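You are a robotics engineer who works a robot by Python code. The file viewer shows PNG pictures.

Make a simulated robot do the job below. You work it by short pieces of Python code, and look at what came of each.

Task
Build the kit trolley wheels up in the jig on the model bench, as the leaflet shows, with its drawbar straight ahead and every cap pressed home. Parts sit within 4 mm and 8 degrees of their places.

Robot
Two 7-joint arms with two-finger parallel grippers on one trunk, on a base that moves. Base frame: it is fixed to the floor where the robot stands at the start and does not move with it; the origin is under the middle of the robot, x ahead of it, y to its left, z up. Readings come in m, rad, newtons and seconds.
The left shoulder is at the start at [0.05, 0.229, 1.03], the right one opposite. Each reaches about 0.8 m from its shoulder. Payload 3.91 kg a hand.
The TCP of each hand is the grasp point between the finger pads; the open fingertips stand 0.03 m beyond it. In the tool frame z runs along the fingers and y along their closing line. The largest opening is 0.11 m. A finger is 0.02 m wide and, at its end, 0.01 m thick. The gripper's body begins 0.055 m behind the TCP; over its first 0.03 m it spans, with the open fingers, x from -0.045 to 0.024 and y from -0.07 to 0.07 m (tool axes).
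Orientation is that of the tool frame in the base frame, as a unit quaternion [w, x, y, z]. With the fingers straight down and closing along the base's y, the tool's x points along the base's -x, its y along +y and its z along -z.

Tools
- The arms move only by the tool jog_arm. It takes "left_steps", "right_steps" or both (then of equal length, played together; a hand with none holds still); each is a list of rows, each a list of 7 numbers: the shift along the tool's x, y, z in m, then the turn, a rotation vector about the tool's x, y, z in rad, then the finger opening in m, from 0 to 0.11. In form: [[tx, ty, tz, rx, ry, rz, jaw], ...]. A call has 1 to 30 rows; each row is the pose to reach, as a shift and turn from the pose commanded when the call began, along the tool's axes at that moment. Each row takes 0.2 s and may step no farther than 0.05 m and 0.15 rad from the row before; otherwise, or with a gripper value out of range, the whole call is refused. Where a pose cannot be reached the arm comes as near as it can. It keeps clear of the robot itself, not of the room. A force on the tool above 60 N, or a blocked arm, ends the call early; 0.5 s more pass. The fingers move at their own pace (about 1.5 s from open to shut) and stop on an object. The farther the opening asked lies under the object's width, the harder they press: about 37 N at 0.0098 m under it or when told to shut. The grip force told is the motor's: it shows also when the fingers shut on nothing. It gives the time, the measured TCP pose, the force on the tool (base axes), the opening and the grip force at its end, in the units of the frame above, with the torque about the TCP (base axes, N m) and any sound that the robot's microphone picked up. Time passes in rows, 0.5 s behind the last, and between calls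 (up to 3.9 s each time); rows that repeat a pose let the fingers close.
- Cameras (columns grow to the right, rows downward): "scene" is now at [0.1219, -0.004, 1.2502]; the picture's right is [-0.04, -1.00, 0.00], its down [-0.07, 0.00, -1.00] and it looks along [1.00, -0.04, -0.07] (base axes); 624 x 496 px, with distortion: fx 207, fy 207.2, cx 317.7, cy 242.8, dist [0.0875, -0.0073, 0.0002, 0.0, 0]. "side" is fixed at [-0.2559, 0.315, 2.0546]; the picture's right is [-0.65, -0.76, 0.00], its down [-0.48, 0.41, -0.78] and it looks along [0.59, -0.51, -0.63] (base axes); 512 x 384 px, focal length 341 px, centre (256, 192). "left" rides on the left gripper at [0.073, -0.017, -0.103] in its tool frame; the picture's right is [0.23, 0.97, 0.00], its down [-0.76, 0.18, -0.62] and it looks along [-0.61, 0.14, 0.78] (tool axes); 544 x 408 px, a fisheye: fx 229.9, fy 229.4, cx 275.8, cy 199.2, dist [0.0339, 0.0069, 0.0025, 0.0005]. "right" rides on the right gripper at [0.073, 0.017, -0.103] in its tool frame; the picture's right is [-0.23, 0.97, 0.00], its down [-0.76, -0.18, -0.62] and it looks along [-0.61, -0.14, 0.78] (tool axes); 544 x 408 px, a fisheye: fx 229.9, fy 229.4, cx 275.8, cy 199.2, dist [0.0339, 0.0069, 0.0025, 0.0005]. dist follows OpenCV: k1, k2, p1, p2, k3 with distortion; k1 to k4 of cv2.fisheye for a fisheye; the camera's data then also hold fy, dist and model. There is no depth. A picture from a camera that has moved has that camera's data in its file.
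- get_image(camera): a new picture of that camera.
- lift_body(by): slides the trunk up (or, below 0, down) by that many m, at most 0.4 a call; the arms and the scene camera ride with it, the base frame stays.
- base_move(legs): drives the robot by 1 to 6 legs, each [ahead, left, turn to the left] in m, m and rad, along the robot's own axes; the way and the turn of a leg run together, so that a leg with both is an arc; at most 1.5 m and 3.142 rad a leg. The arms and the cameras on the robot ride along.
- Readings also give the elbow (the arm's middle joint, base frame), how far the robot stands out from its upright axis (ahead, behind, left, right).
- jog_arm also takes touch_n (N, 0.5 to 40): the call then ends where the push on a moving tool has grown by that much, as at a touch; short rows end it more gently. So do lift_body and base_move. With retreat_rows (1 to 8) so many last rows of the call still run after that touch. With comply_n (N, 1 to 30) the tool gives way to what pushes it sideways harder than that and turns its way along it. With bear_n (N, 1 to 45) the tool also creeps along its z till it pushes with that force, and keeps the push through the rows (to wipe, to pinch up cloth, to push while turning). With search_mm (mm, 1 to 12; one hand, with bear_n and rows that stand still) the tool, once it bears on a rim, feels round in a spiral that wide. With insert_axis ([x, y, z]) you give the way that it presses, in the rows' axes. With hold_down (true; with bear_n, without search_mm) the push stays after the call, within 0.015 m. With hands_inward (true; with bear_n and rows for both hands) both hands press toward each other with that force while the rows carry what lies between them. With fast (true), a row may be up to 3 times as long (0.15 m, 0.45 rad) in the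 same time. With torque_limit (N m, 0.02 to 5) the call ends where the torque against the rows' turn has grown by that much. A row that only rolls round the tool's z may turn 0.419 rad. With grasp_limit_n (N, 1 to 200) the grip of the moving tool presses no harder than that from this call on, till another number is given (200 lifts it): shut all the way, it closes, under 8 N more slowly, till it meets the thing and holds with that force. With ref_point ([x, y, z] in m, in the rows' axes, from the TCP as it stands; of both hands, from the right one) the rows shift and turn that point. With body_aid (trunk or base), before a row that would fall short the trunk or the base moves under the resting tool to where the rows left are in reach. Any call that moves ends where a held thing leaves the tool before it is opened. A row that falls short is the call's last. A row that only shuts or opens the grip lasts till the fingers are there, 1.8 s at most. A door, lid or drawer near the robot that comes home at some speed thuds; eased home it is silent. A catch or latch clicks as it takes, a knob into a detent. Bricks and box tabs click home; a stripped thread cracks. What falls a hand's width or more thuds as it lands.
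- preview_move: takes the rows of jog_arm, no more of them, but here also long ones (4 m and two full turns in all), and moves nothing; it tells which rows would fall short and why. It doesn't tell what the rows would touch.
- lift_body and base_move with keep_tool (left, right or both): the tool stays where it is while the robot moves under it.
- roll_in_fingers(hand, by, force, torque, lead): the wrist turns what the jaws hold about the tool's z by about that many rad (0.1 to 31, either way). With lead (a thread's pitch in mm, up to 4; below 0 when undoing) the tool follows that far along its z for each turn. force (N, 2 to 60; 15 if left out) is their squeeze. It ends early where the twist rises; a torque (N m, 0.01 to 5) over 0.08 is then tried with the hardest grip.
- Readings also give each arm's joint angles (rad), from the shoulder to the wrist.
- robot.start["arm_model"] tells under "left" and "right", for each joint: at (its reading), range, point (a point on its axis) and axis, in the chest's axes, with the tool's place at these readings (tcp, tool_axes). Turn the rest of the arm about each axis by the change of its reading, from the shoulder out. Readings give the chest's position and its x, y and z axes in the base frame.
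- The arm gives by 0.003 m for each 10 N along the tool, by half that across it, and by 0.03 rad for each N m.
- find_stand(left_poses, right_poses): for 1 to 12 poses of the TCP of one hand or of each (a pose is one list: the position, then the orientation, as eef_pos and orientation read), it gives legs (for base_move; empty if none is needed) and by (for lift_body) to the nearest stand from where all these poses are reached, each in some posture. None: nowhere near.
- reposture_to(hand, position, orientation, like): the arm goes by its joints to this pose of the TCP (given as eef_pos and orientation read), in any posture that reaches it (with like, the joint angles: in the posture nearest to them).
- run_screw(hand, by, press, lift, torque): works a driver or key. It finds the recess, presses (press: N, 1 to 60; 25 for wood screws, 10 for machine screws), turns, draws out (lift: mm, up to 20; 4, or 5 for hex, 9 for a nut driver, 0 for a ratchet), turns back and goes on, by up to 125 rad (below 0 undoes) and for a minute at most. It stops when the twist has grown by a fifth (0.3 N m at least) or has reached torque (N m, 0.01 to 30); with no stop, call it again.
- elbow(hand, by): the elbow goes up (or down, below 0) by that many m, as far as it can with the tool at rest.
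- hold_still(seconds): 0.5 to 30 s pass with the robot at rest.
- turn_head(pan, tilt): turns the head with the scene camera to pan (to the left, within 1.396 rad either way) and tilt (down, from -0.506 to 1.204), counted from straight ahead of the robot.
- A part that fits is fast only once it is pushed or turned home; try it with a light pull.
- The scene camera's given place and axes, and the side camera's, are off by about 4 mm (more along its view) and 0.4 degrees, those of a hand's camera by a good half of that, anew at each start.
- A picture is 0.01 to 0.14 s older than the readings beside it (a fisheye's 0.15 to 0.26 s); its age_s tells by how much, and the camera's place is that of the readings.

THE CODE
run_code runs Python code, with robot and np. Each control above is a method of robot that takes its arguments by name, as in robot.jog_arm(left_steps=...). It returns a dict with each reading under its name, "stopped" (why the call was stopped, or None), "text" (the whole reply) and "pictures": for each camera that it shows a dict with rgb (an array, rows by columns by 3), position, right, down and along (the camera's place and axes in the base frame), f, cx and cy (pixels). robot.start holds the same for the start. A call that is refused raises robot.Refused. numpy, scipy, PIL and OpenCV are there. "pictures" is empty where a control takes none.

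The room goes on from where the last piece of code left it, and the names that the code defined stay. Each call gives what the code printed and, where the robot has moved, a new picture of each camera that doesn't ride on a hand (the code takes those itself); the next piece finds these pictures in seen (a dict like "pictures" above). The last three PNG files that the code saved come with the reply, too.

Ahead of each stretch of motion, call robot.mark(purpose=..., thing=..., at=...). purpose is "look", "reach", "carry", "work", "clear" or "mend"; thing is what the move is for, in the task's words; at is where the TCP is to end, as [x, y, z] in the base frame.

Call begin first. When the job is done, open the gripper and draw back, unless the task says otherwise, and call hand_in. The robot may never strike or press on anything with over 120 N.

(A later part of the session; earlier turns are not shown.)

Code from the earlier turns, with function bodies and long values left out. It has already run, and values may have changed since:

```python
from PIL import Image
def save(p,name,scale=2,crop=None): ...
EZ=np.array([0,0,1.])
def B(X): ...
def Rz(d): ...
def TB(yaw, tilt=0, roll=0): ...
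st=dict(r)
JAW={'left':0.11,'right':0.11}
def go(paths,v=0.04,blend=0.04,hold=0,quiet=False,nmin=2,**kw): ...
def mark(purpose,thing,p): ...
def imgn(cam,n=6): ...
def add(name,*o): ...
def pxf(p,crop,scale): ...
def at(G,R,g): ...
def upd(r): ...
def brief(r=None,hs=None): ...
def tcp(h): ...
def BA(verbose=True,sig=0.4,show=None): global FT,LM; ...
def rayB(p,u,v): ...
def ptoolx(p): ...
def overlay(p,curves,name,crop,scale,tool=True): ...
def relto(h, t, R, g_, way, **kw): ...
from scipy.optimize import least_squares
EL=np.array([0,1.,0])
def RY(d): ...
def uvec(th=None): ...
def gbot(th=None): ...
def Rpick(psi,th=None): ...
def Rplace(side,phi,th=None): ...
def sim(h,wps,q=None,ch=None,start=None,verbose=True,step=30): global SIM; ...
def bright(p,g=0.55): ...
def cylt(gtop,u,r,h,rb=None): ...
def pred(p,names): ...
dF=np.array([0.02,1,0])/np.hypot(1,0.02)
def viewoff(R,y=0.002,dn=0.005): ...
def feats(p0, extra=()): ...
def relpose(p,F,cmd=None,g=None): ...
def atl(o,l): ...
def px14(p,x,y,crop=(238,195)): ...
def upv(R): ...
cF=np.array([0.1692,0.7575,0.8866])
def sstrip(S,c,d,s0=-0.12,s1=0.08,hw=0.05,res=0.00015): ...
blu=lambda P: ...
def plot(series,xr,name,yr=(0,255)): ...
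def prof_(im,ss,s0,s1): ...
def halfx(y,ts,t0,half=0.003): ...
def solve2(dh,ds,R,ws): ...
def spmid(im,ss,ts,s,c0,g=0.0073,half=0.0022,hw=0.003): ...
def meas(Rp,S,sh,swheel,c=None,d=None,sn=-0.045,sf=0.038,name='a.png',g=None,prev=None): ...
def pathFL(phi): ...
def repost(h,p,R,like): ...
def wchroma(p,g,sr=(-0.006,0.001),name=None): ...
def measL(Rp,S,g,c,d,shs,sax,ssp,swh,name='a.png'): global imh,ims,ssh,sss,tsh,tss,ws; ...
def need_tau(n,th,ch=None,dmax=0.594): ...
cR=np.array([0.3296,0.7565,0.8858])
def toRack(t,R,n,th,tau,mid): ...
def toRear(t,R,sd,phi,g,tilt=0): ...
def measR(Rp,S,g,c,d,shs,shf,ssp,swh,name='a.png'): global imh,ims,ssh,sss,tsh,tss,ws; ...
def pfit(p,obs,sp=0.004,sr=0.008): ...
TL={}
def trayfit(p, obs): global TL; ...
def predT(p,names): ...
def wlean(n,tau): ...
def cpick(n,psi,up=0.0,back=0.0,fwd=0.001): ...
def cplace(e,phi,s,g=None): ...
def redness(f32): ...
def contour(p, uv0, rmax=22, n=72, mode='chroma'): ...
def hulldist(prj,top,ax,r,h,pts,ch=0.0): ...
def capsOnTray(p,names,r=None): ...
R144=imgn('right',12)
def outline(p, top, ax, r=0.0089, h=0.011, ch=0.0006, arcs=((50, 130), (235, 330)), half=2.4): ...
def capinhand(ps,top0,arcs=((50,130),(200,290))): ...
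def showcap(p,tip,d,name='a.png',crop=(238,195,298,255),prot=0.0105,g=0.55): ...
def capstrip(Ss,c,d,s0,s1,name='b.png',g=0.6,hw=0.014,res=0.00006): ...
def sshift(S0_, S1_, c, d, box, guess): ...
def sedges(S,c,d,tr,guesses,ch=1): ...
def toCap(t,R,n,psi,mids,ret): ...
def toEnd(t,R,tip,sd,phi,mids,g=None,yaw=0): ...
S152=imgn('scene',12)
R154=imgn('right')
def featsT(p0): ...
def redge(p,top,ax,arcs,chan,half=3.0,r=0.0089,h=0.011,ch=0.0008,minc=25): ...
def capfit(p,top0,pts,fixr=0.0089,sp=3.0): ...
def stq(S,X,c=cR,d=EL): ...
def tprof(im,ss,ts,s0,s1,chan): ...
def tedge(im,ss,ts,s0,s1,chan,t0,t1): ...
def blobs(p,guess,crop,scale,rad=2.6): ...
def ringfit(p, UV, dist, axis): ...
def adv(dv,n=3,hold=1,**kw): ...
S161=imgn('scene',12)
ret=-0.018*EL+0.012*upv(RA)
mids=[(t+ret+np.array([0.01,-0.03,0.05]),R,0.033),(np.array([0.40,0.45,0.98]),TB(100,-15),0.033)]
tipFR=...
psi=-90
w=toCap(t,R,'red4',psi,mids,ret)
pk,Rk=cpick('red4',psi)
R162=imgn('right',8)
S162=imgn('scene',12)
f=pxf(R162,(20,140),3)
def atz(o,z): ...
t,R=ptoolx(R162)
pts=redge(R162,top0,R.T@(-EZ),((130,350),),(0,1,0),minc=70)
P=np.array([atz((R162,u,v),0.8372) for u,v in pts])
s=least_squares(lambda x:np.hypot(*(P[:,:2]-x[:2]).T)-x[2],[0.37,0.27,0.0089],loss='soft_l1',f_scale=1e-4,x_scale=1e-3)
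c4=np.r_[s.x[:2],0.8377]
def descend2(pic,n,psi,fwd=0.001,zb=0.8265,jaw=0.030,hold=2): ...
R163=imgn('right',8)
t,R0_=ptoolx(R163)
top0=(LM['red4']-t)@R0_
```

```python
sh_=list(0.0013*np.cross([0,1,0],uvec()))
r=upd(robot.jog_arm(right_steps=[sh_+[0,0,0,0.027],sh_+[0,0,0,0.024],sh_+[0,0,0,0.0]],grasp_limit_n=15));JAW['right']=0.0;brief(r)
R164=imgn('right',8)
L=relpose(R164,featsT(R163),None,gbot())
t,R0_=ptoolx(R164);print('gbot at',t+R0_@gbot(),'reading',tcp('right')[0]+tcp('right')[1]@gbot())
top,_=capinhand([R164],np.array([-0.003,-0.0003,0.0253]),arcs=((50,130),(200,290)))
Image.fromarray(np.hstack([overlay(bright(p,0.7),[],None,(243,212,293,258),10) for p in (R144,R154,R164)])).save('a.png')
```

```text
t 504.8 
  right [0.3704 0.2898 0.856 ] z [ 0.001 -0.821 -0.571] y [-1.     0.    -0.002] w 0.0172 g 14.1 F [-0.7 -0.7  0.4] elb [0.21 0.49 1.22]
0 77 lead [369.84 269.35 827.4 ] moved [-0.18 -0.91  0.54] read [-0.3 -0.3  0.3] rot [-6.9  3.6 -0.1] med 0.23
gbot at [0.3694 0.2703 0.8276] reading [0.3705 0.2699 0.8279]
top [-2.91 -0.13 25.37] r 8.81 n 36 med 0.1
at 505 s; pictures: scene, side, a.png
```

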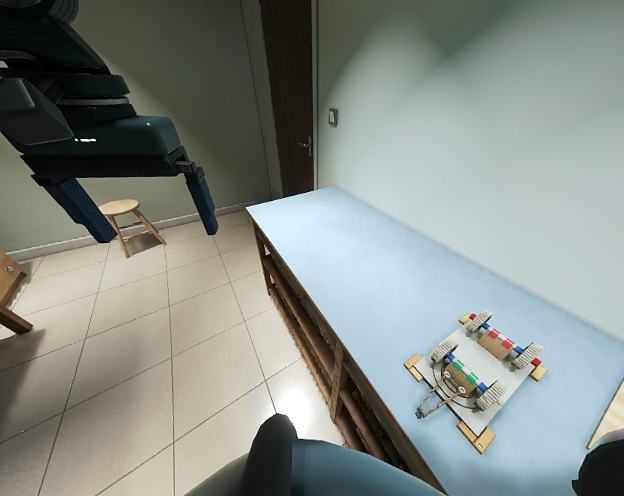

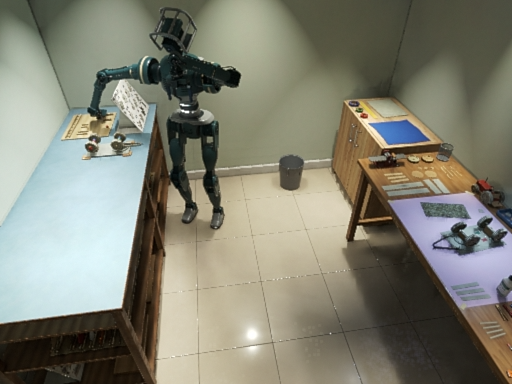

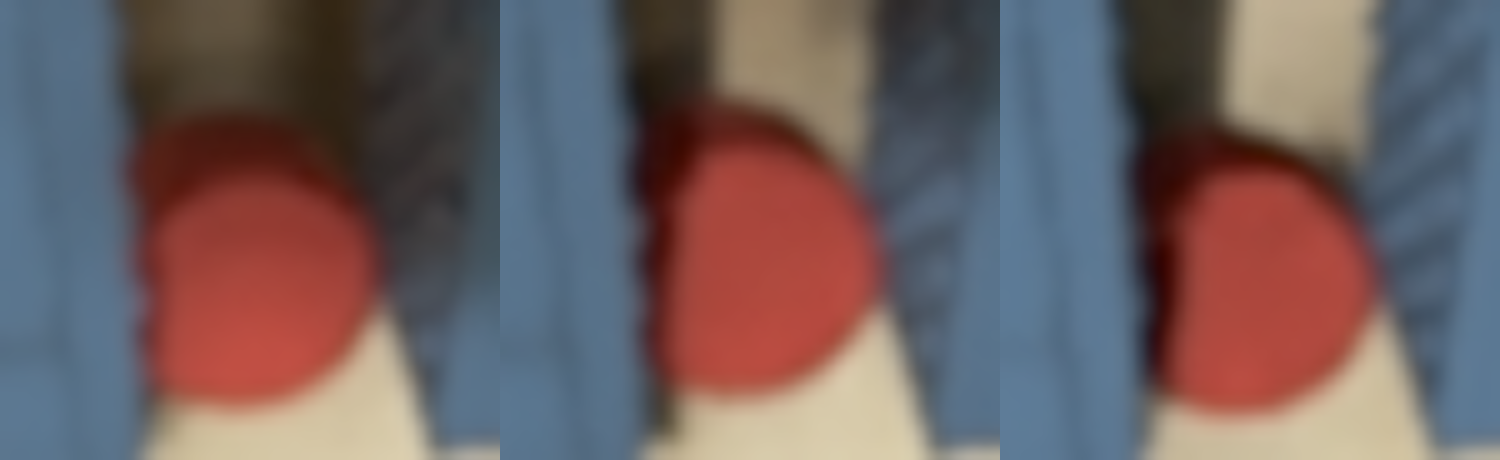

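```python
gtop=np.array([-0.0033,-0.00025,0.0260]);gb=gtop+0.011*uvec()
print(cF,dF)
S164=imgn('scene',16)
capstrip([S152,S164],cF,dF,-0.085,0.085,res=0.00011,hw=0.02,g=1.0)
t,R=tcp('right')
mids=[(np.array([0.38,0.45,0.99]),TB(100,-15)),(np.array([0.30,0.61,0.99]),RY(30)@TB(90,25))]
for phi in (50,55,60):
    print(phi,end=' ');sim('right',toEnd(t,R,tipFR,1,phi,mids,yaw=-1.1))
save(S164['rgb'],'a.png',8,(395,300,560,460))
```

```text
[0.1692 0.7575 0.8866] [0.02   0.9998 0.    ]
50 right err 0.0000 {'leaf': 0.025, 'wall': 0.26, 'back': 0.249, 'bench': 0.036, 'obj': 0.02} margin 0.37 dq 0.12 q4 0.99 q6 0.94 q [ 1.06  1.67 -2.18  1.56 -0.02  1.01  1.67] elb [0.2  0.46 1.27]
55 right err 0.0000 {'leaf': 0.029, 'wall': 0.26, 'back': 0.249, 'bench': 0.036, 'obj': 0.02} margin 0.37 dq 0.12 q4 0.98 q6 0.94 q [ 1.02  1.61 -2.18  1.49  0.05  1.12  1.67] elb [0.21 0.47 1.26]
60 right err 0.0000 {'leaf': 0.031, 'wall': 0.26, 'back': 0.249, 'bench': 0.036, 'obj': 0.02} margin 0.37 dq 0.12 q4 0.98 q6 0.94 q [ 0.98  1.55 -2.18  1.41  0.11  1.22  1.68] elb [0.21 0.48 1.25]
at 505 s; pictures: b.png, a.png
```

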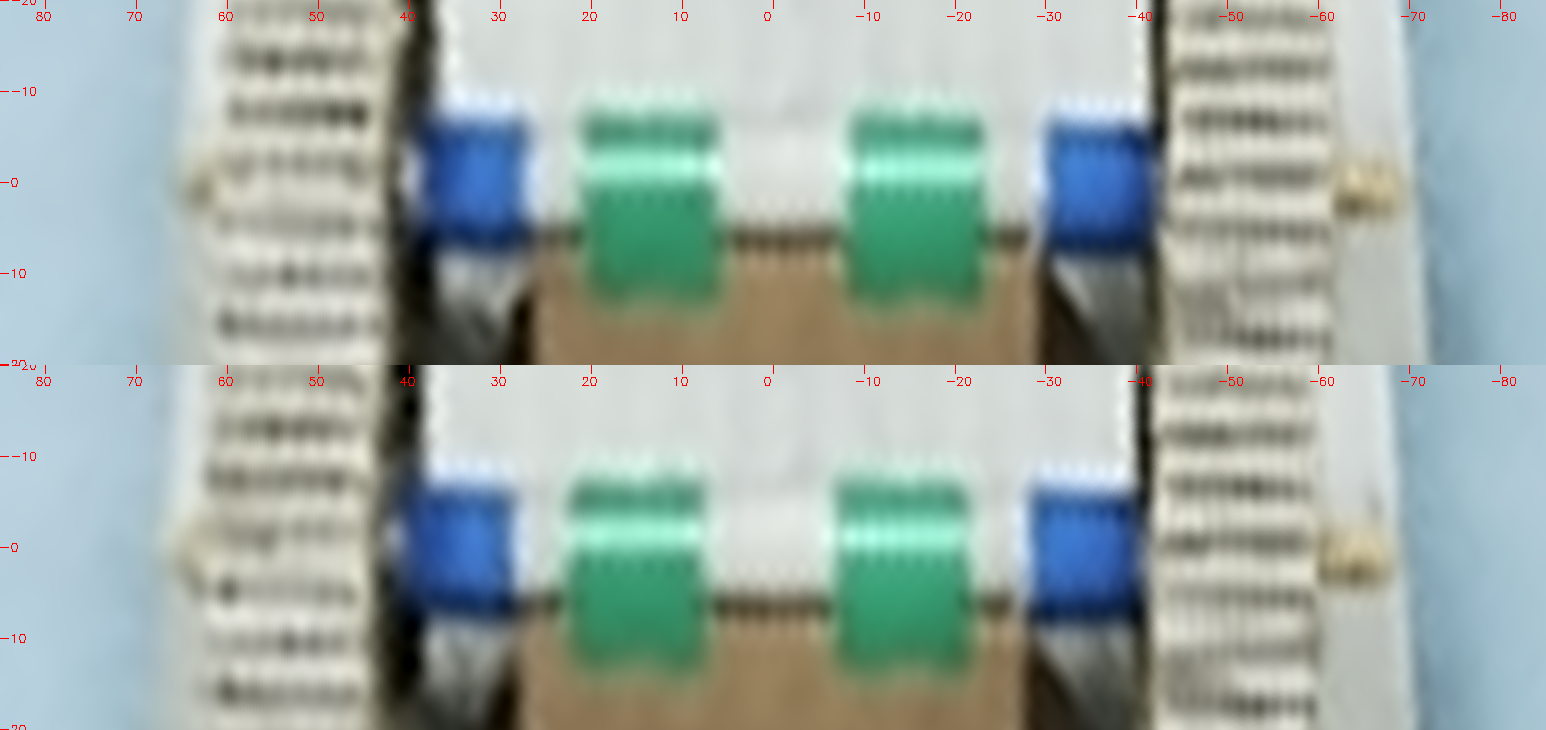

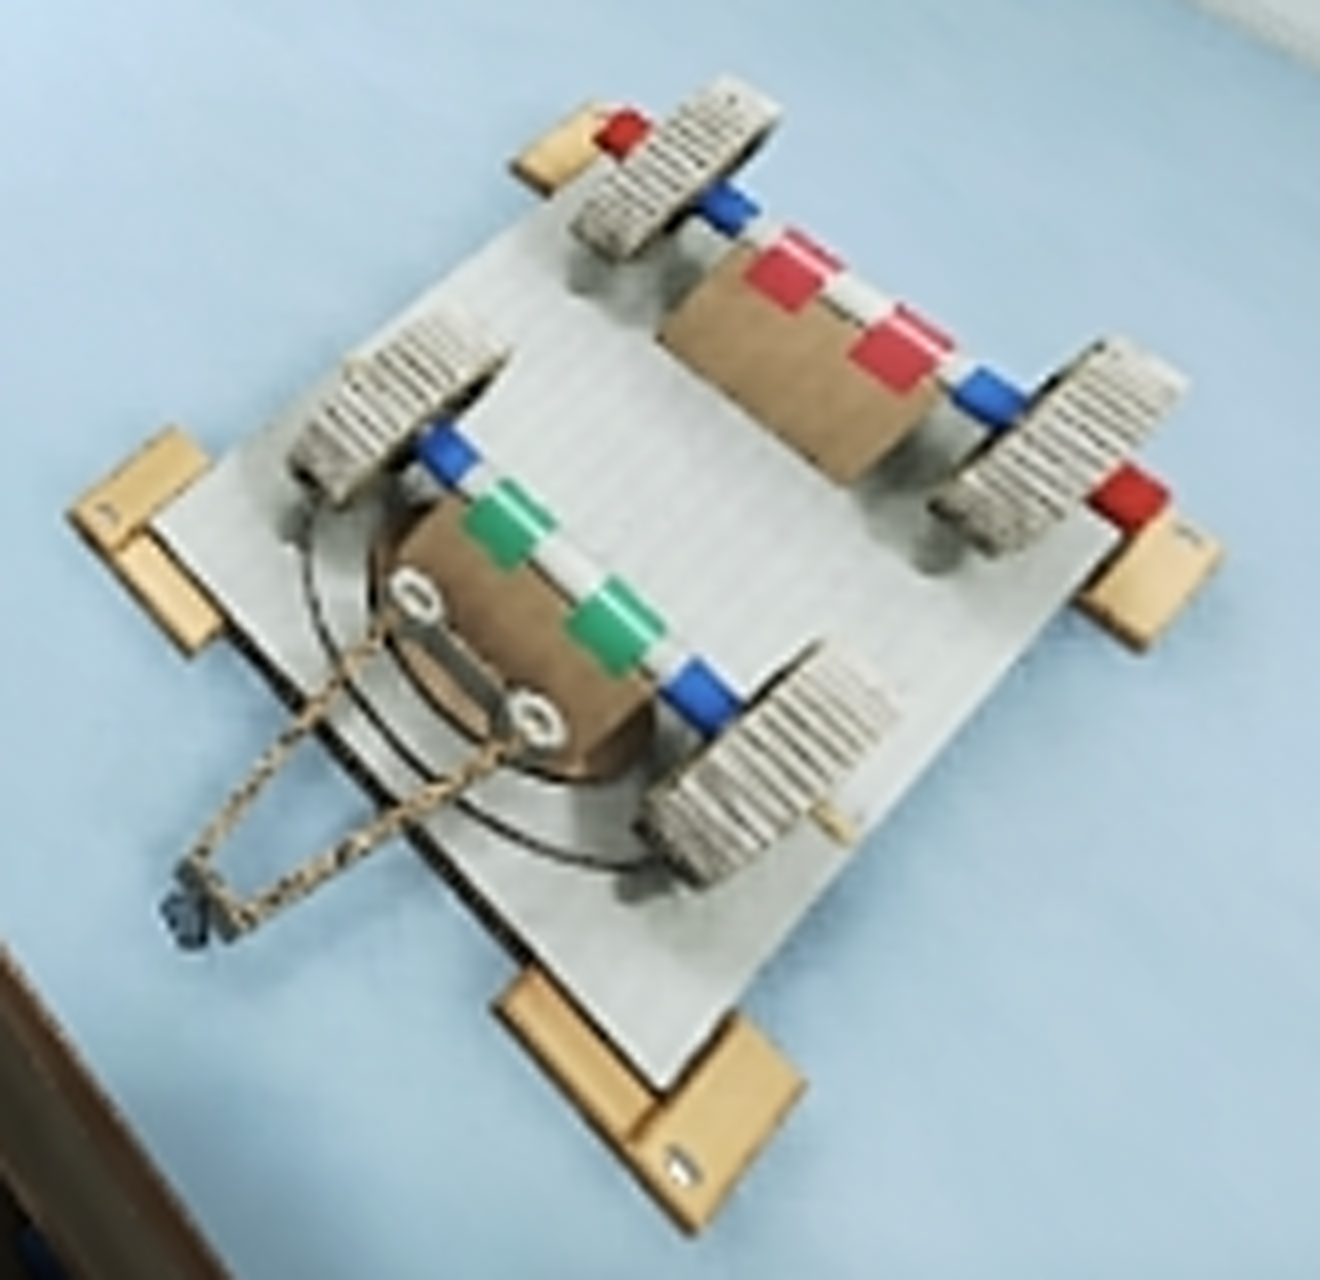

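```python
tipFR=np.array([0.1678,0.6898,0.886]);phi=55
RA=Rz(-1.1)@Rplace(1,phi);AX=Rz(-1.1)@EL
pA=at(tipFR-0.016*AX+viewoff(RA,0.003,0.0055),RA,gb)
w=[(t+[0,0,0.04],R)]+mids+[(pA-0.008*AX+0.05*upv(RA),RA),(pA,RA)]
sim('right',w);print(w[-2][0],w[-1][0])
mark('carry','red cap to the front right axle end',at(tipFR+0.0086*AX,RA,gb))
r=go({'right':[(p_,R_,0.0) for p_,R_ in w]},hold=4)
print(np.round(st['right_joint angles'],2))
R165=imgn('right',16);S165=imgn('scene',16)
save(R165['sh'][::-1,::-1],'a.png',3,(20,140,524,408))
capstrip([S165],cF,dF,-0.110,-0.025,res=0.00006,hw=0.018,g=1.0)
pred(R165,['sFR','sBR','sFL','sBL'])
```

```text
right err 0.0000 {'leaf': 0.027, 'wall': 0.26, 'back': 0.249, 'bench': 0.036, 'obj': 0.02} margin 0.37 dq 0.11 q4 0.99 q6 0.94 q [ 0.99  1.63 -2.2   1.49  0.07  1.14  1.61] elb [0.21 0.46 1.26]
[0.2173 0.6362 0.9253] [0.1765 0.645  0.8966]
t 510.1 
  right [0.1767 0.6428 0.9001] z [-0.659  0.59  -0.467] y [-0.573  0.009  0.819] w 0.0172 g 14.7 F [-0.4  0.9  0.8] elb [0.2  0.46 1.26]
[ 1.01  1.66 -2.21  1.5   0.06  1.14  1.62]
sFR 817 537
sBR 1229 -299
sFL 724 317
sBL 979 -183
at 510 s; pictures: scene, side, a.png, b.png
```

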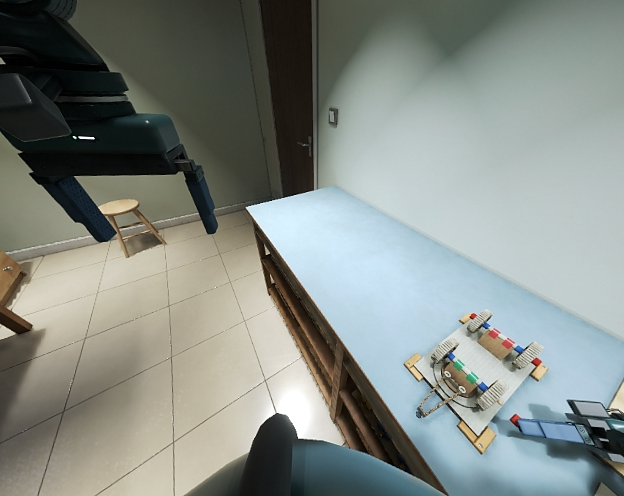

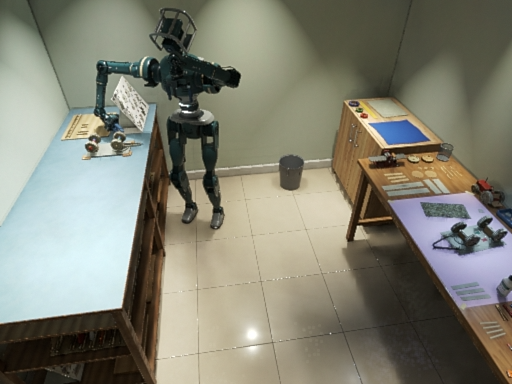

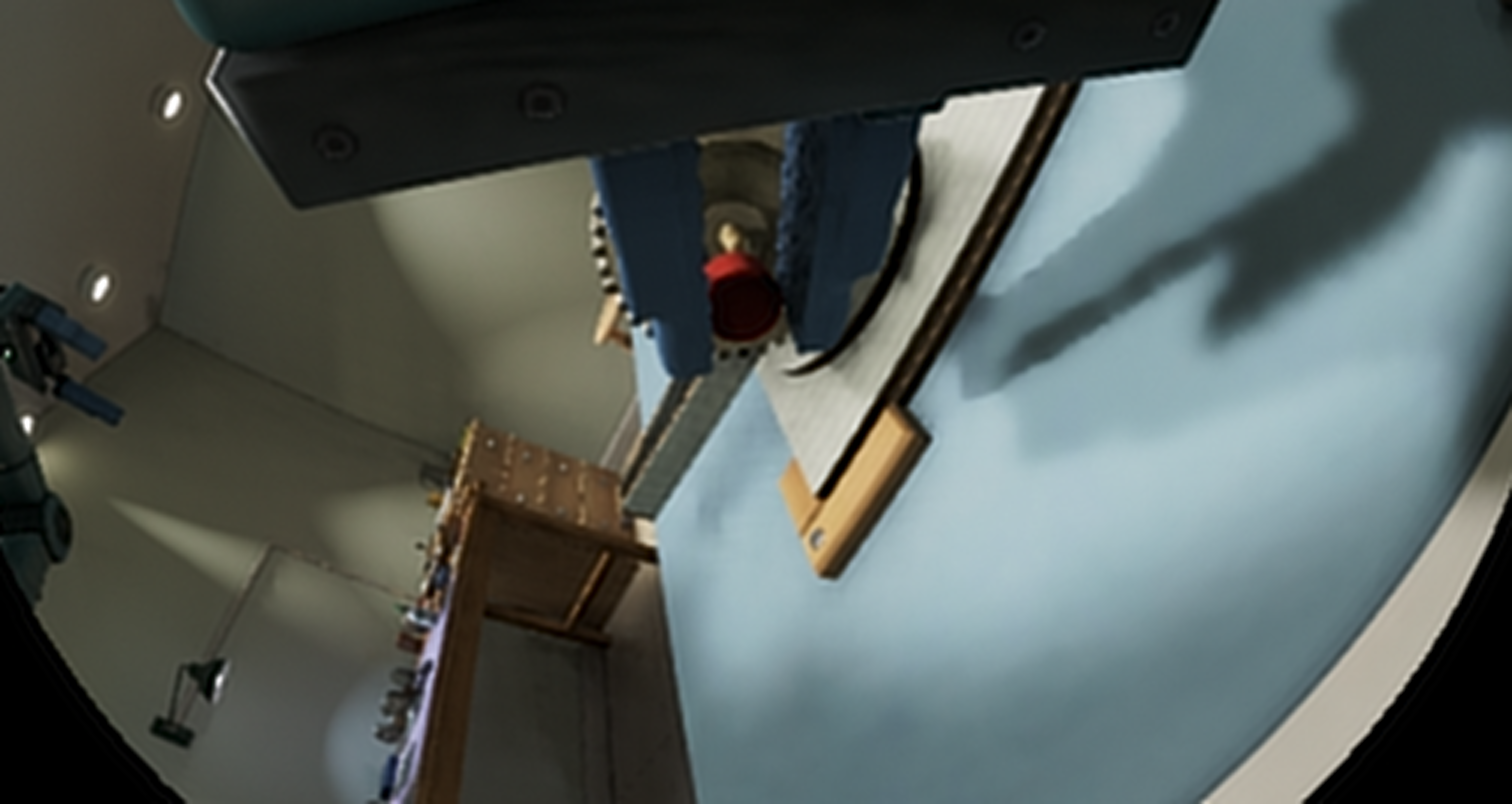

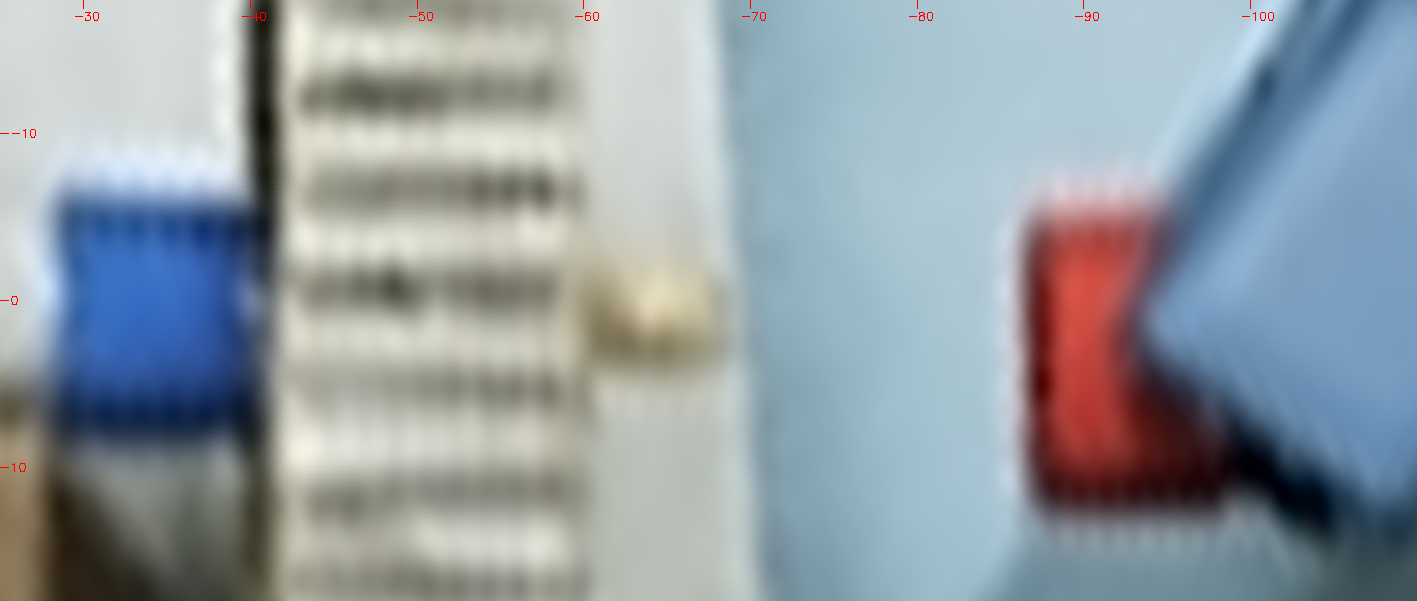

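```python
add('sFR',pxf(R165,(20,140),3)(817,539));BA(verbose=False);print(R165['ex']*1e3)
im,ss,ts,w_=sstrip(S165,cF,dF,s0=-0.11,s1=0.085,hw=0.02,res=0.0001);print('w',w_)
for chan in ((0,1,0),(0,0,1),(1,0,-1)):
    print(chan,'cap',tedge(im,ss,ts,-0.0925,-0.0885,chan,-0.0095,-0.001),tedge(im,ss,ts,-0.0925,-0.0885,chan,0.009,0.017),'spR',tedge(im,ss,ts,-0.037,-0.031,chan,-0.0105,-0.002),tedge(im,ss,ts,-0.036,-0.032,chan,0.004,0.012))
print('tip',tedge(im,ss,ts,-0.066,-0.061,(1,0,-1),-0.006,0.0008),tedge(im,ss,ts,-0.066,-0.061,(1,0,-1),0.0012,0.008))
P=(im[(ts>-0.001)&(ts<0.003)]@np.array([1,0,-1.])).mean(0);k=(ss<-0.058)&(ss>-0.074);print(np.c_[ss[k]*1e3,P[k]][::8].round(1).T)
P=(im[(ts>0.001)&(ts<0.007)]@np.array([0,1,0.])).mean(0);k=(ss<-0.082)&(ss>-0.094);print(np.c_[ss[k]*1e3,P[k]][::8].round(1).T)
top,_=capinhand([R165],gtop)
showcap(R165,tipFR,AX,prot=0.0105,g=0.7)
```

```text
[-0.0408  0.2752  0.1383 -1.2596 -0.0904 -0.1947]
w [-0.7978  0.016  -0.6027]
(0, 1, 0) cap (-5.23, 201, 81) (13.03, 48, 142) spR (-6.32, 218, 112) (9.35, 87, 128)
(0, 0, 1) cap (-5.23, 214, 73) (12.99, 43, 155) spR (-6.37, 217, 194) (4.93, 160, 121)
(1, 0, -1) cap (-5.34, -35, 128) (11.96, 96, -42) spR (-6.08, -6, -135) (7.24, -112, 2)
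tip (-2.46, 0, 42) (4.3, 42, 2)
[[-58.  -58.8 -59.6 -60.4 -61.2 -62.  -62.8 -63.6 -64.4 -65.2 -66.  -66.8 -67.6 -68.4 -69.2 -70.  -70.8 -71.6 -72.4 -73.2]
 [ 18.9  23.6  29.5  34.8  38.1  39.7  40.1  40.3  40.7  40.7  39.   33.5  23.2   6.8 -11.7 -28.6 -39.8 -45.2 -47.  -46.8]]
[[-82.  -82.8 -83.6 -84.4 -85.2 -86.  -86.8 -87.6 -88.4 -89.2 -90.  -90.8 -91.6 -92.4 -93.2]
 [196.2 197.  198.1 202.3 208.8 177.6  76.6  21.2  55.6  70.   65.2  66.1  60.4  51.4  48.5]]
top [-3.77 -0.21 25.73] r 9.26 n 26 med 0.08
lead [0.1614 0.6721 0.8879] axis [0.0226 0.9997 0.0055] reading [0.1616 0.6718 0.8889]
at 510 s; pictures: a.png
```

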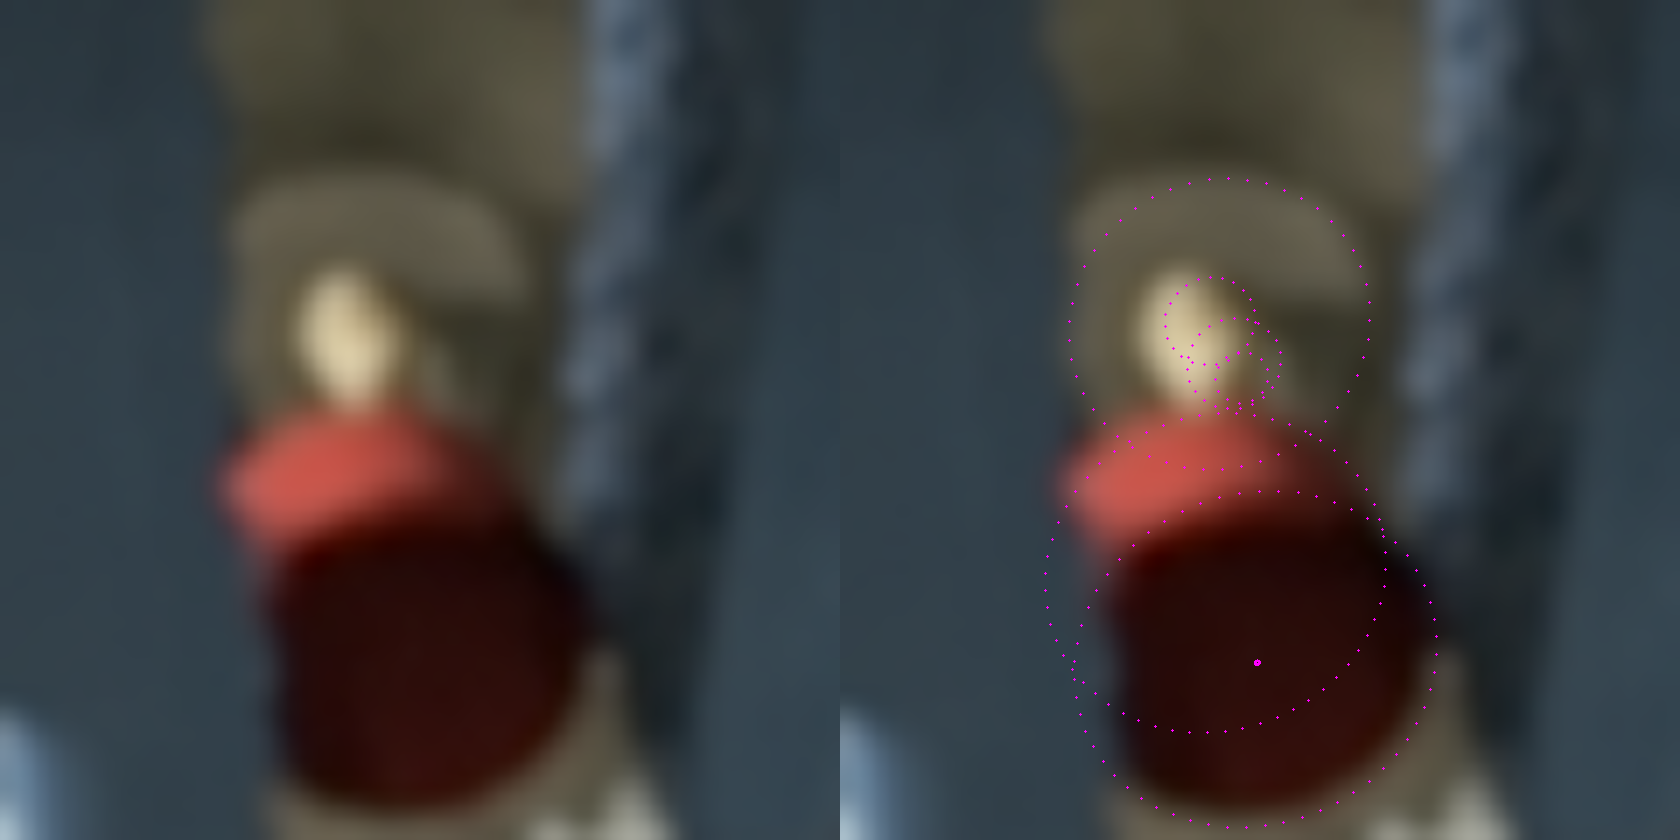

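```python
gtop=np.array([-0.0037,-0.00025,0.0258]);gb=gtop+0.011*uvec()
t,R=ptoolx(R165);lead0=t+R@gb
tip=atl(px14(R165,387,378),lead0[1]+0.0186);dl=tip-lead0;lat=dl-(dl@AX)*AX
print('lead',lead0,'tip',tip,'lat mm',lat*1e3,'along v',lat@(R@np.cross([0,1,0],uvec()))*1e3,'along y',lat@R[:,1]*1e3)
print('scene pred: lead',stq(S165,lead0,cF,dF)[0],'tip',stq(S165,tip,cF,dF)[0])
print('t dir . v',w_@(R@np.cross([0,1,0],uvec())),'t dir . y',w_@R[:,1])
```

```text
lead [0.1617 0.6723 0.8882] tip [0.1672 0.6909 0.8864] lat mm [ 5.1148 -0.0982 -1.7751] along v -3.1688554720581465 along y -4.390866259562519
scene pred: lead [-85.7664   3.6919] tip [-66.6245   0.6663]
t dir . v 0.9993639844177976 t dir . y -0.035245894339487806
at 510 s; pictures: none, as the robot has not moved
```

```python
tgt=lead0+lat+0.0155*AX
way=[(lead0+lat*k2+0.0155*AX*k,RA) for k,k2 in ((0.2,0.4),(0.5,0.8),(0.8,1),(1,1),(1,1),(1,1))]
r=relto('right',t,R,gb,way)
R166=imgn('right',12);S166=imgn('scene',16)
F165=feats(R165);L=relpose(R166,F165,tgt-lead0,gb);print('want',tgt*1e3)
e=tip-L;e-=(e@AX)*AX;print('left: v %.2f y %.2f'%(e@(RA@np.cross([0,1,0],uvec()))*1e3,e@RA[:,1]*1e3))
im,ss,ts,w_=sstrip(S166,cF,dF,s0=-0.11,s1=0.085,hw=0.02,res=0.0001)
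for chan in ((0,1,0),(0,0,1)):
    print(chan,'cap',tedge(im,ss,ts,-0.077,-0.073,chan,-0.0125,-0.004),tedge(im,ss,ts,-0.077,-0.073,chan,0.006,0.014),'spR',tedge(im,ss,ts,-0.037,-0.031,chan,-0.0105,-0.002))
capstrip([S165,S166],cF,dF,-0.110,-0.025,res=0.00006,hw=0.016,g=1.0)
save(R166['sh'][::-1,::-1],'a.png',8,(190,170,330,280))
```

```text
t 511.4 
  right [0.1825 0.6589 0.8985] z [-0.66   0.587 -0.469] y [-0.57   0.016  0.822] w 0.0172 g 14.3 F [-0.2 -0.7  0.1] elb [0.21 0.47 1.26]
51 7 lead [168.52 687.46 886.47] moved [ 6.8  15.14 -1.7 ] read [ 5.8 16.2 -1.5] rot [-7.1  3.6 -0.1] med 0.11
want [167.133  687.7172 886.3869]
left: v 1.19 y 0.73
(0, 1, 0) cap (-8.45, 187, 75) (9.87, 34, 61) spR (-6.34, 218, 113)
(0, 0, 1) cap (-8.51, 200, 79) (9.81, 30, 66) spR (-6.4, 217, 196)
at 511 s; pictures: scene, side, b.png, a.png
```

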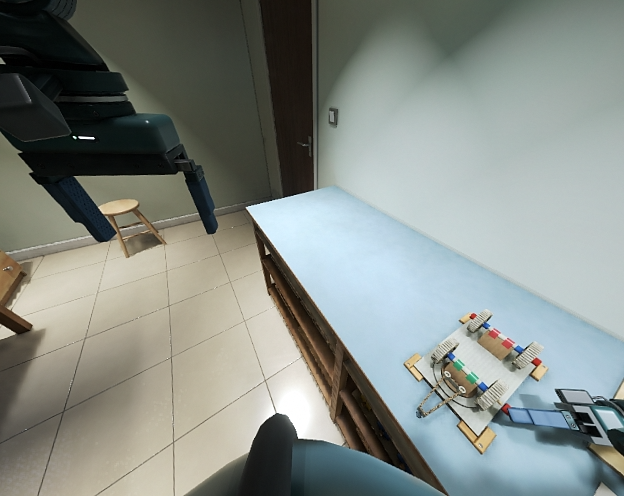

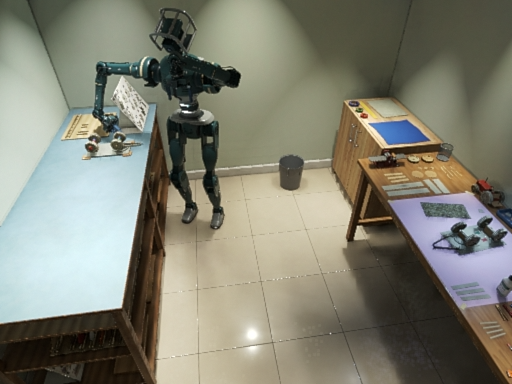

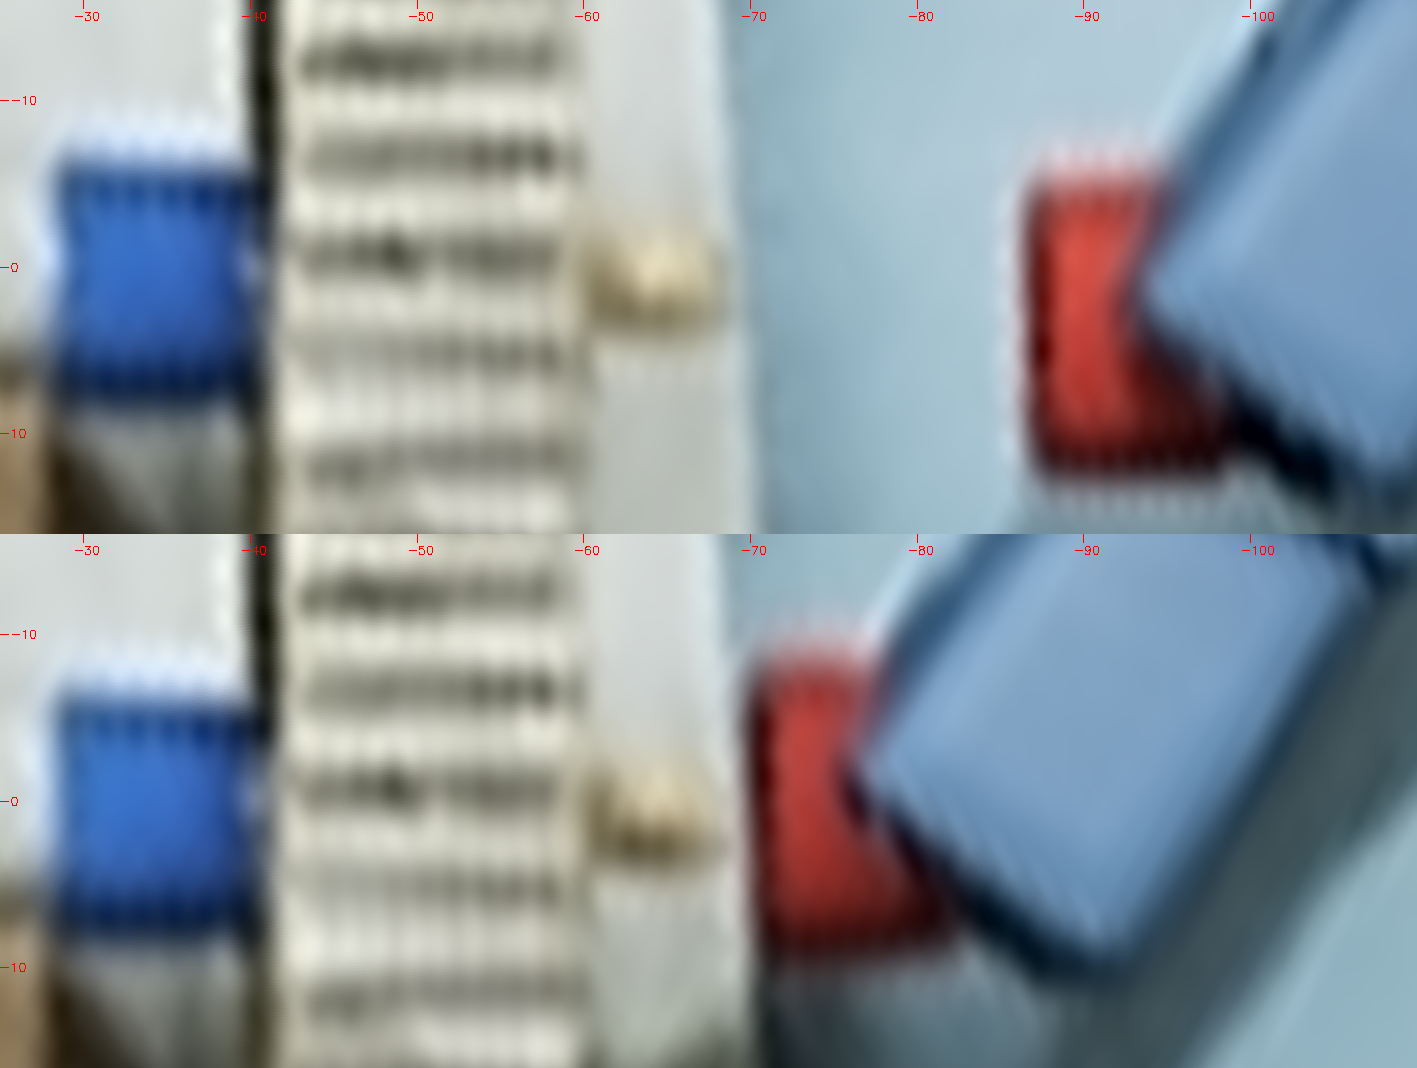

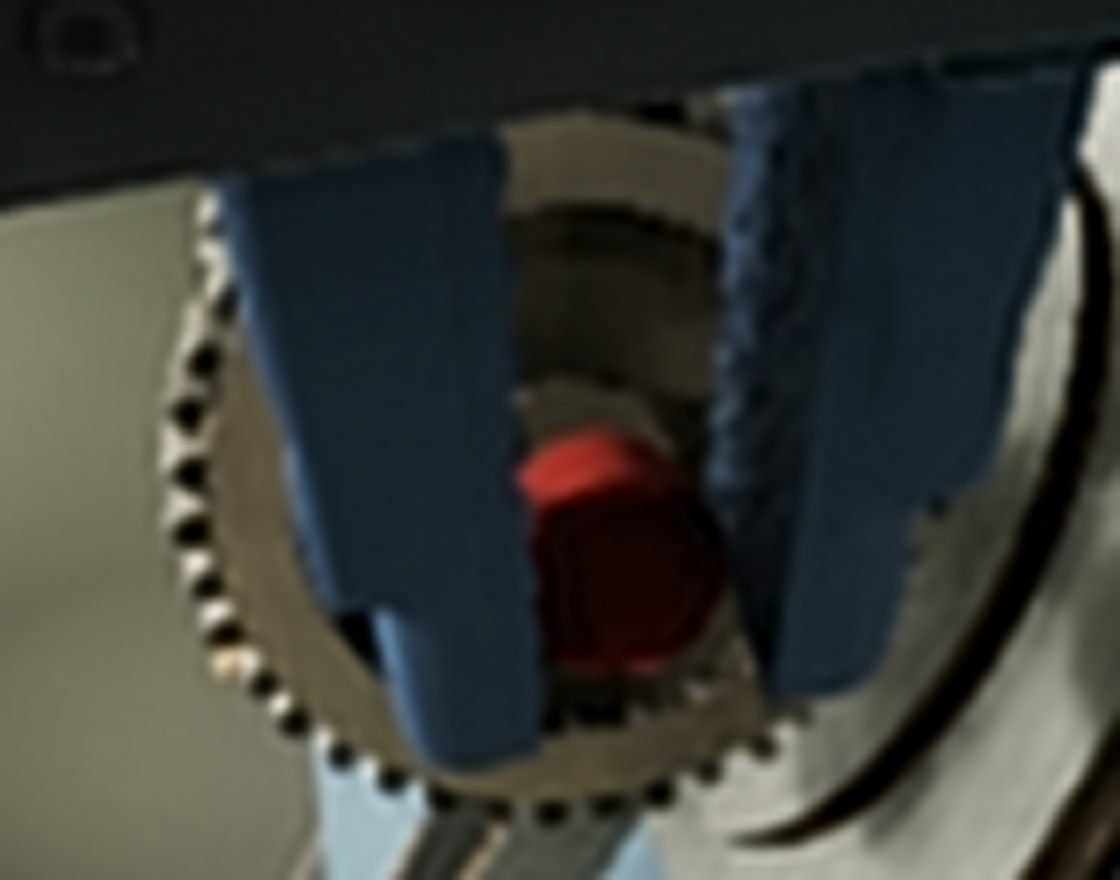

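```python
G=[(205,360),(187,412),(188,473),(189,531),(204,584),(226,631),(261,683),(292,721),(340,755),(392,779),(443,800),(495,811),(551,812),(606,807),(659,793),(709,770),(763,745),(936,506)]
UV=blobs(R166,G,(190,170),8,rad=2.2)
t,R=ptoolx(R166);vv=np.cross([0,1,0],uvec())
for dist in (0.011,0.013,0.015):
    off,rr,res=ringfit(R166,UV,dist,R.T@AX);print(dist,'wheel centre - cap: v %.2f y %.2f'%(off@vv*1e3,off[1]*1e3),'r',round(rr*1e3,2))
print((res*1e3).round(1))
ds,dt=sshift(S165,S166,cF,dF,(-0.112,-0.089,-0.012,0.012),(0.016,-0.003))
```

```text
0.011 wheel centre - cap: v -0.42 y -0.13 r 36.34
0.013 wheel centre - cap: v 0.39 y -0.36 r 36.79
0.015 wheel centre - cap: v 1.20 y -0.59 r 37.24
[-0.   0.4 -0.5 -0.1 -0.2  0.1 -0.   0.4 -0.2 -0.5  0.6  0.3  0.5  0.3 -0.3 -1.7 -2.4  0.2]
scene shift s 16.90 t -3.40 (match 0.98)
at 511 s; pictures: none, as the robot has not moved
```

```python
mark('work','red cap onto the front right axle end',at(tip+0.008*AX,RA,gb))
vW=RA@vv;yW=RA[:,1]
r=adv(0.007*AX+0.00035*vW+0.00025*yW,n=4,hold=0,touch_n=4)
R167=imgn('right',8);S167=imgn('scene',12)
ds,dt=sshift(S166,S167,cF,dF,(-0.098,-0.074,-0.012,0.012),(0.007,0))
def axshift(S0,S1,c,d,g=0.0):
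    for nm,box in (('L end',(0.056,0.070,-0.006,0.006)),('L spacer',(0.026,0.043,-0.008,0.008)),('R spacer',(-0.044,-0.026,-0.008,0.008)),('tube',(-0.026,0.026,-0.008,0.012))):
        print(nm,end=' ');sshift(S0,S1,c,d,box,(g,0))
axshift(S166,S167,cF,dF)
capstrip([S166,S167],cF,dF,-0.095,0.080,res=0.00011,hw=0.014,g=1.0)
```

```text
t 512.7 
  right [0.1833 0.6658 0.8977] z [-0.66   0.587 -0.47 ] y [-0.57   0.016  0.821] w 0.0172 g 14.1 F [-0.4 -0.4  0.8] elb [0.21 0.47 1.26]
scene shift s 7.80 t 1.00 (match 0.96)
L end scene shift s 0.40 t 0.60 (match 0.88)
L spacer scene shift s 0.30 t -0.10 (match 0.99)
R spacer scene shift s 0.30 t 0.00 (match 0.98)
tube scene shift s 0.00 t 0.00 (match 1.00)
at 513 s; pictures: scene, side, b.png
```

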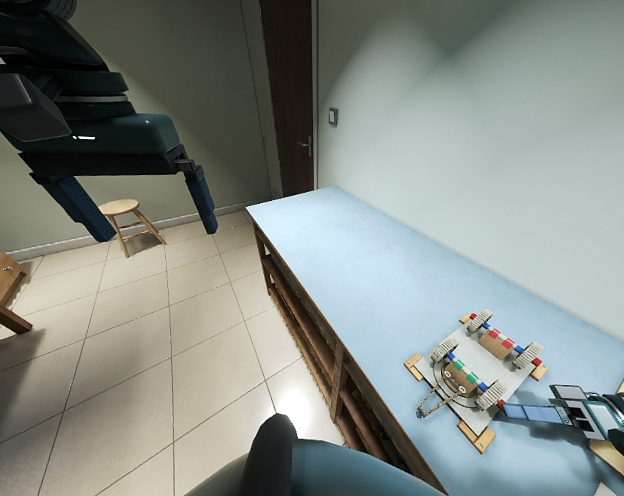

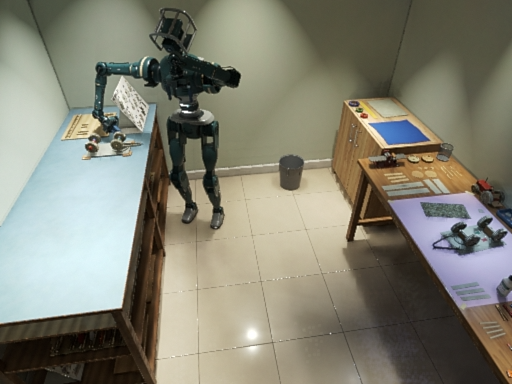

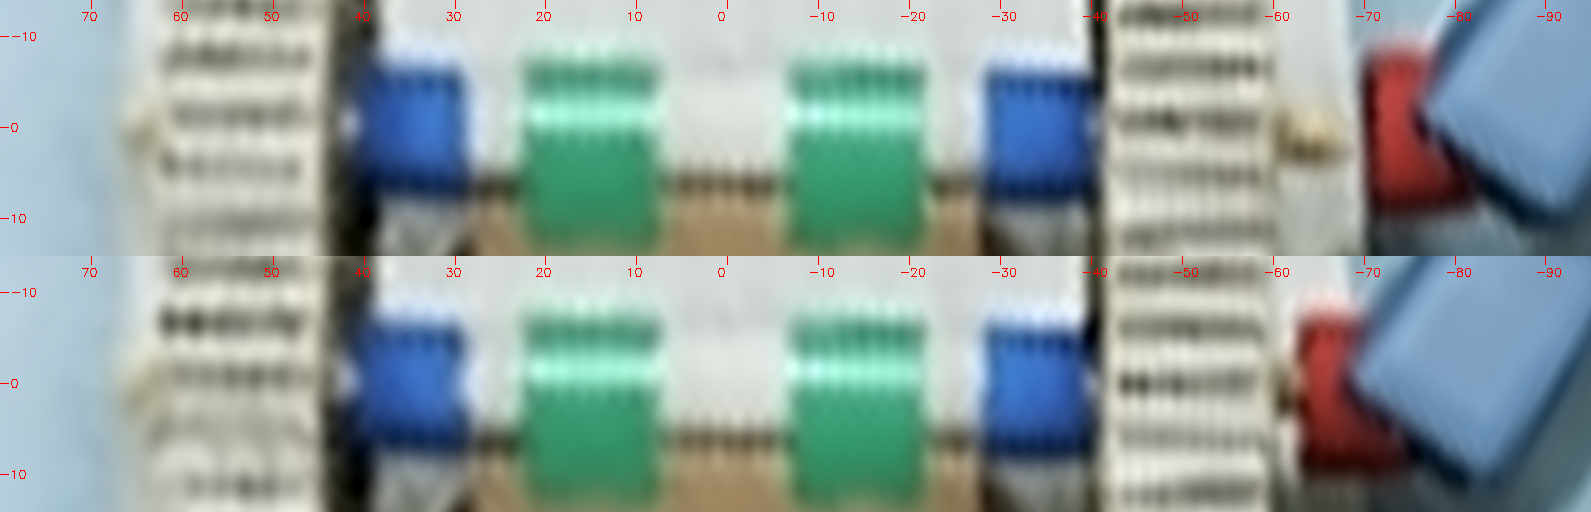

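```python
r=adv(0.0042*AX-0.0005*vW,n=3,hold=1,touch_n=4)
R168=imgn('right',8);S168=imgn('scene',12)
ds,dt=sshift(S167,S168,cF,dF,(-0.090,-0.066,-0.012,0.012),(0.004,0))
axshift(S166,S168,cF,dF,0.001)
capstrip([S167,S168],cF,dF,-0.095,0.080,res=0.00011,hw=0.014,g=1.0)
```

```text
t 513.9 
  right [0.1845 0.6693 0.8971] z [-0.66   0.586 -0.47 ] y [-0.571  0.016  0.821] w 0.0172 g 14.2 F [-0.   0.4  0.6] elb [0.21 0.47 1.26]
scene shift s 3.50 t -0.60 (match 0.98)
L end scene shift s 0.30 t -0.40 (match 0.82)
L spacer scene shift s 0.30 t 0.00 (match 0.97)
R spacer scene shift s 0.30 t -0.10 (match 0.98)
tube scene shift s 0.00 t 0.00 (match 1.00)
at 514 s; pictures: scene, side, b.png
```

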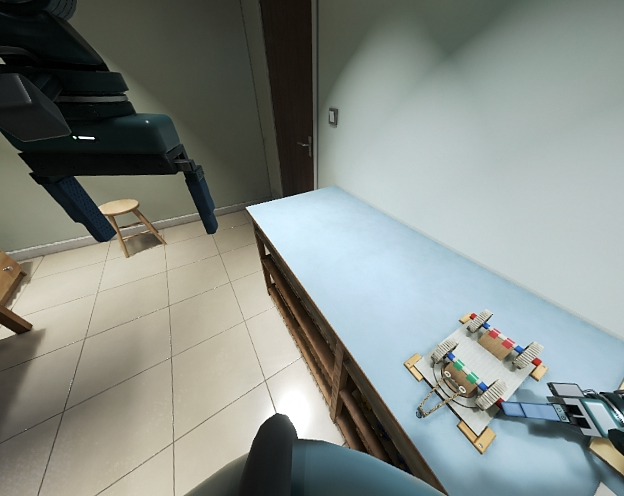

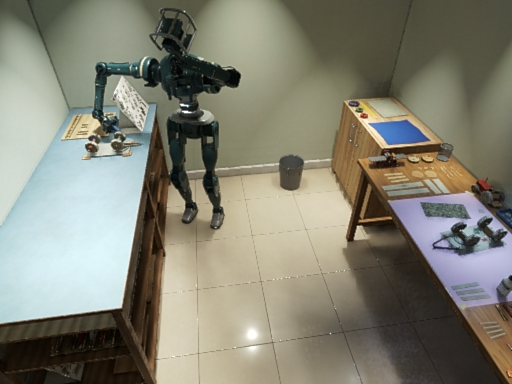

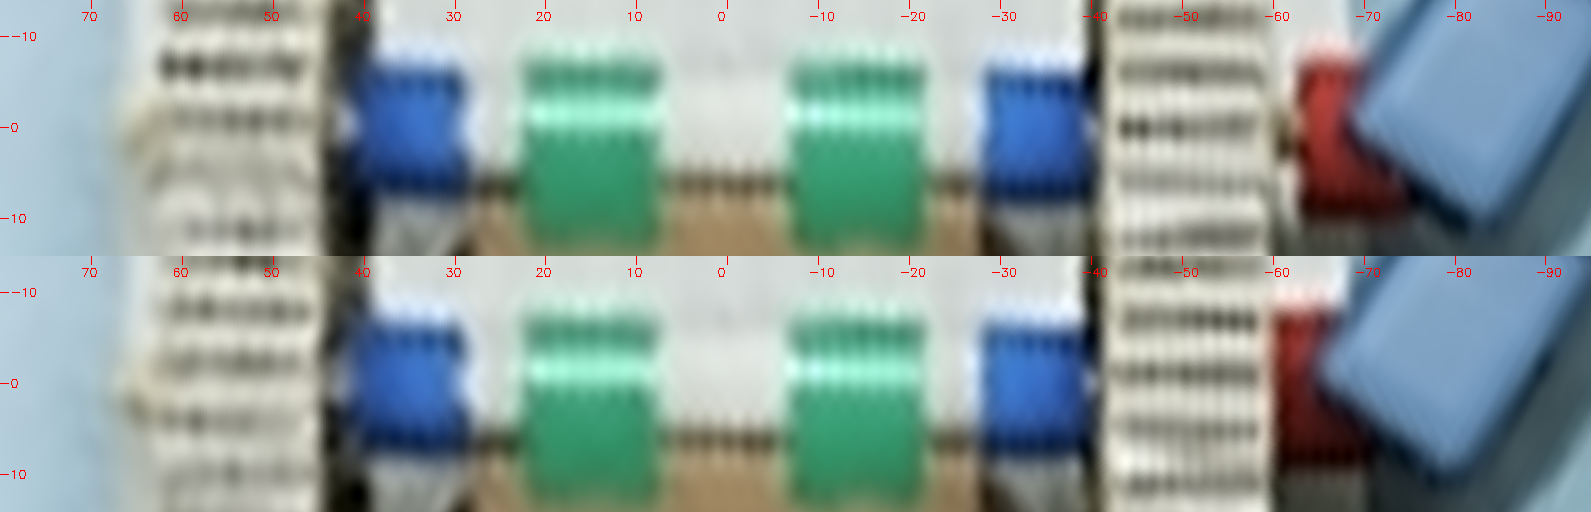

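```python
r=adv(0.0026*AX,n=2,hold=2,touch_n=4)
R169=imgn('right',8);S169=imgn('scene',12)
ds,dt=sshift(S168,S169,cF,dF,(-0.087,-0.063,-0.012,0.012),(0.002,0))
axshift(S166,S169,cF,dF,0.001)
capstrip([S168,S169],cF,dF,-0.095,0.080,res=0.00011,hw=0.014,g=1.0)
Image.fromarray(np.hstack([overlay(bright(p,0.7),[],None,(230,195,300,265),8) for p in (R166,R168,R169)])).save('a.png')
```

```text
t 514.8 ['heard: snap']
  right [0.1843 0.6722 0.8979] z [-0.662  0.584 -0.47 ] y [-0.57   0.014  0.821] w 0.0172 g 14.1 F [-0.6 -1.7  0.7] elb [0.21 0.47 1.26]
scene shift s 2.10 t 0.10 (match 0.99)
L end scene shift s 2.90 t 0.10 (match 0.85)
L spacer scene shift s 2.50 t -0.20 (match 0.95)
R spacer scene shift s 1.30 t -0.30 (match 0.97)
tube scene shift s 0.60 t -0.10 (match 0.99)
at 515 s; pictures: scene, side, b.png, a.png
```

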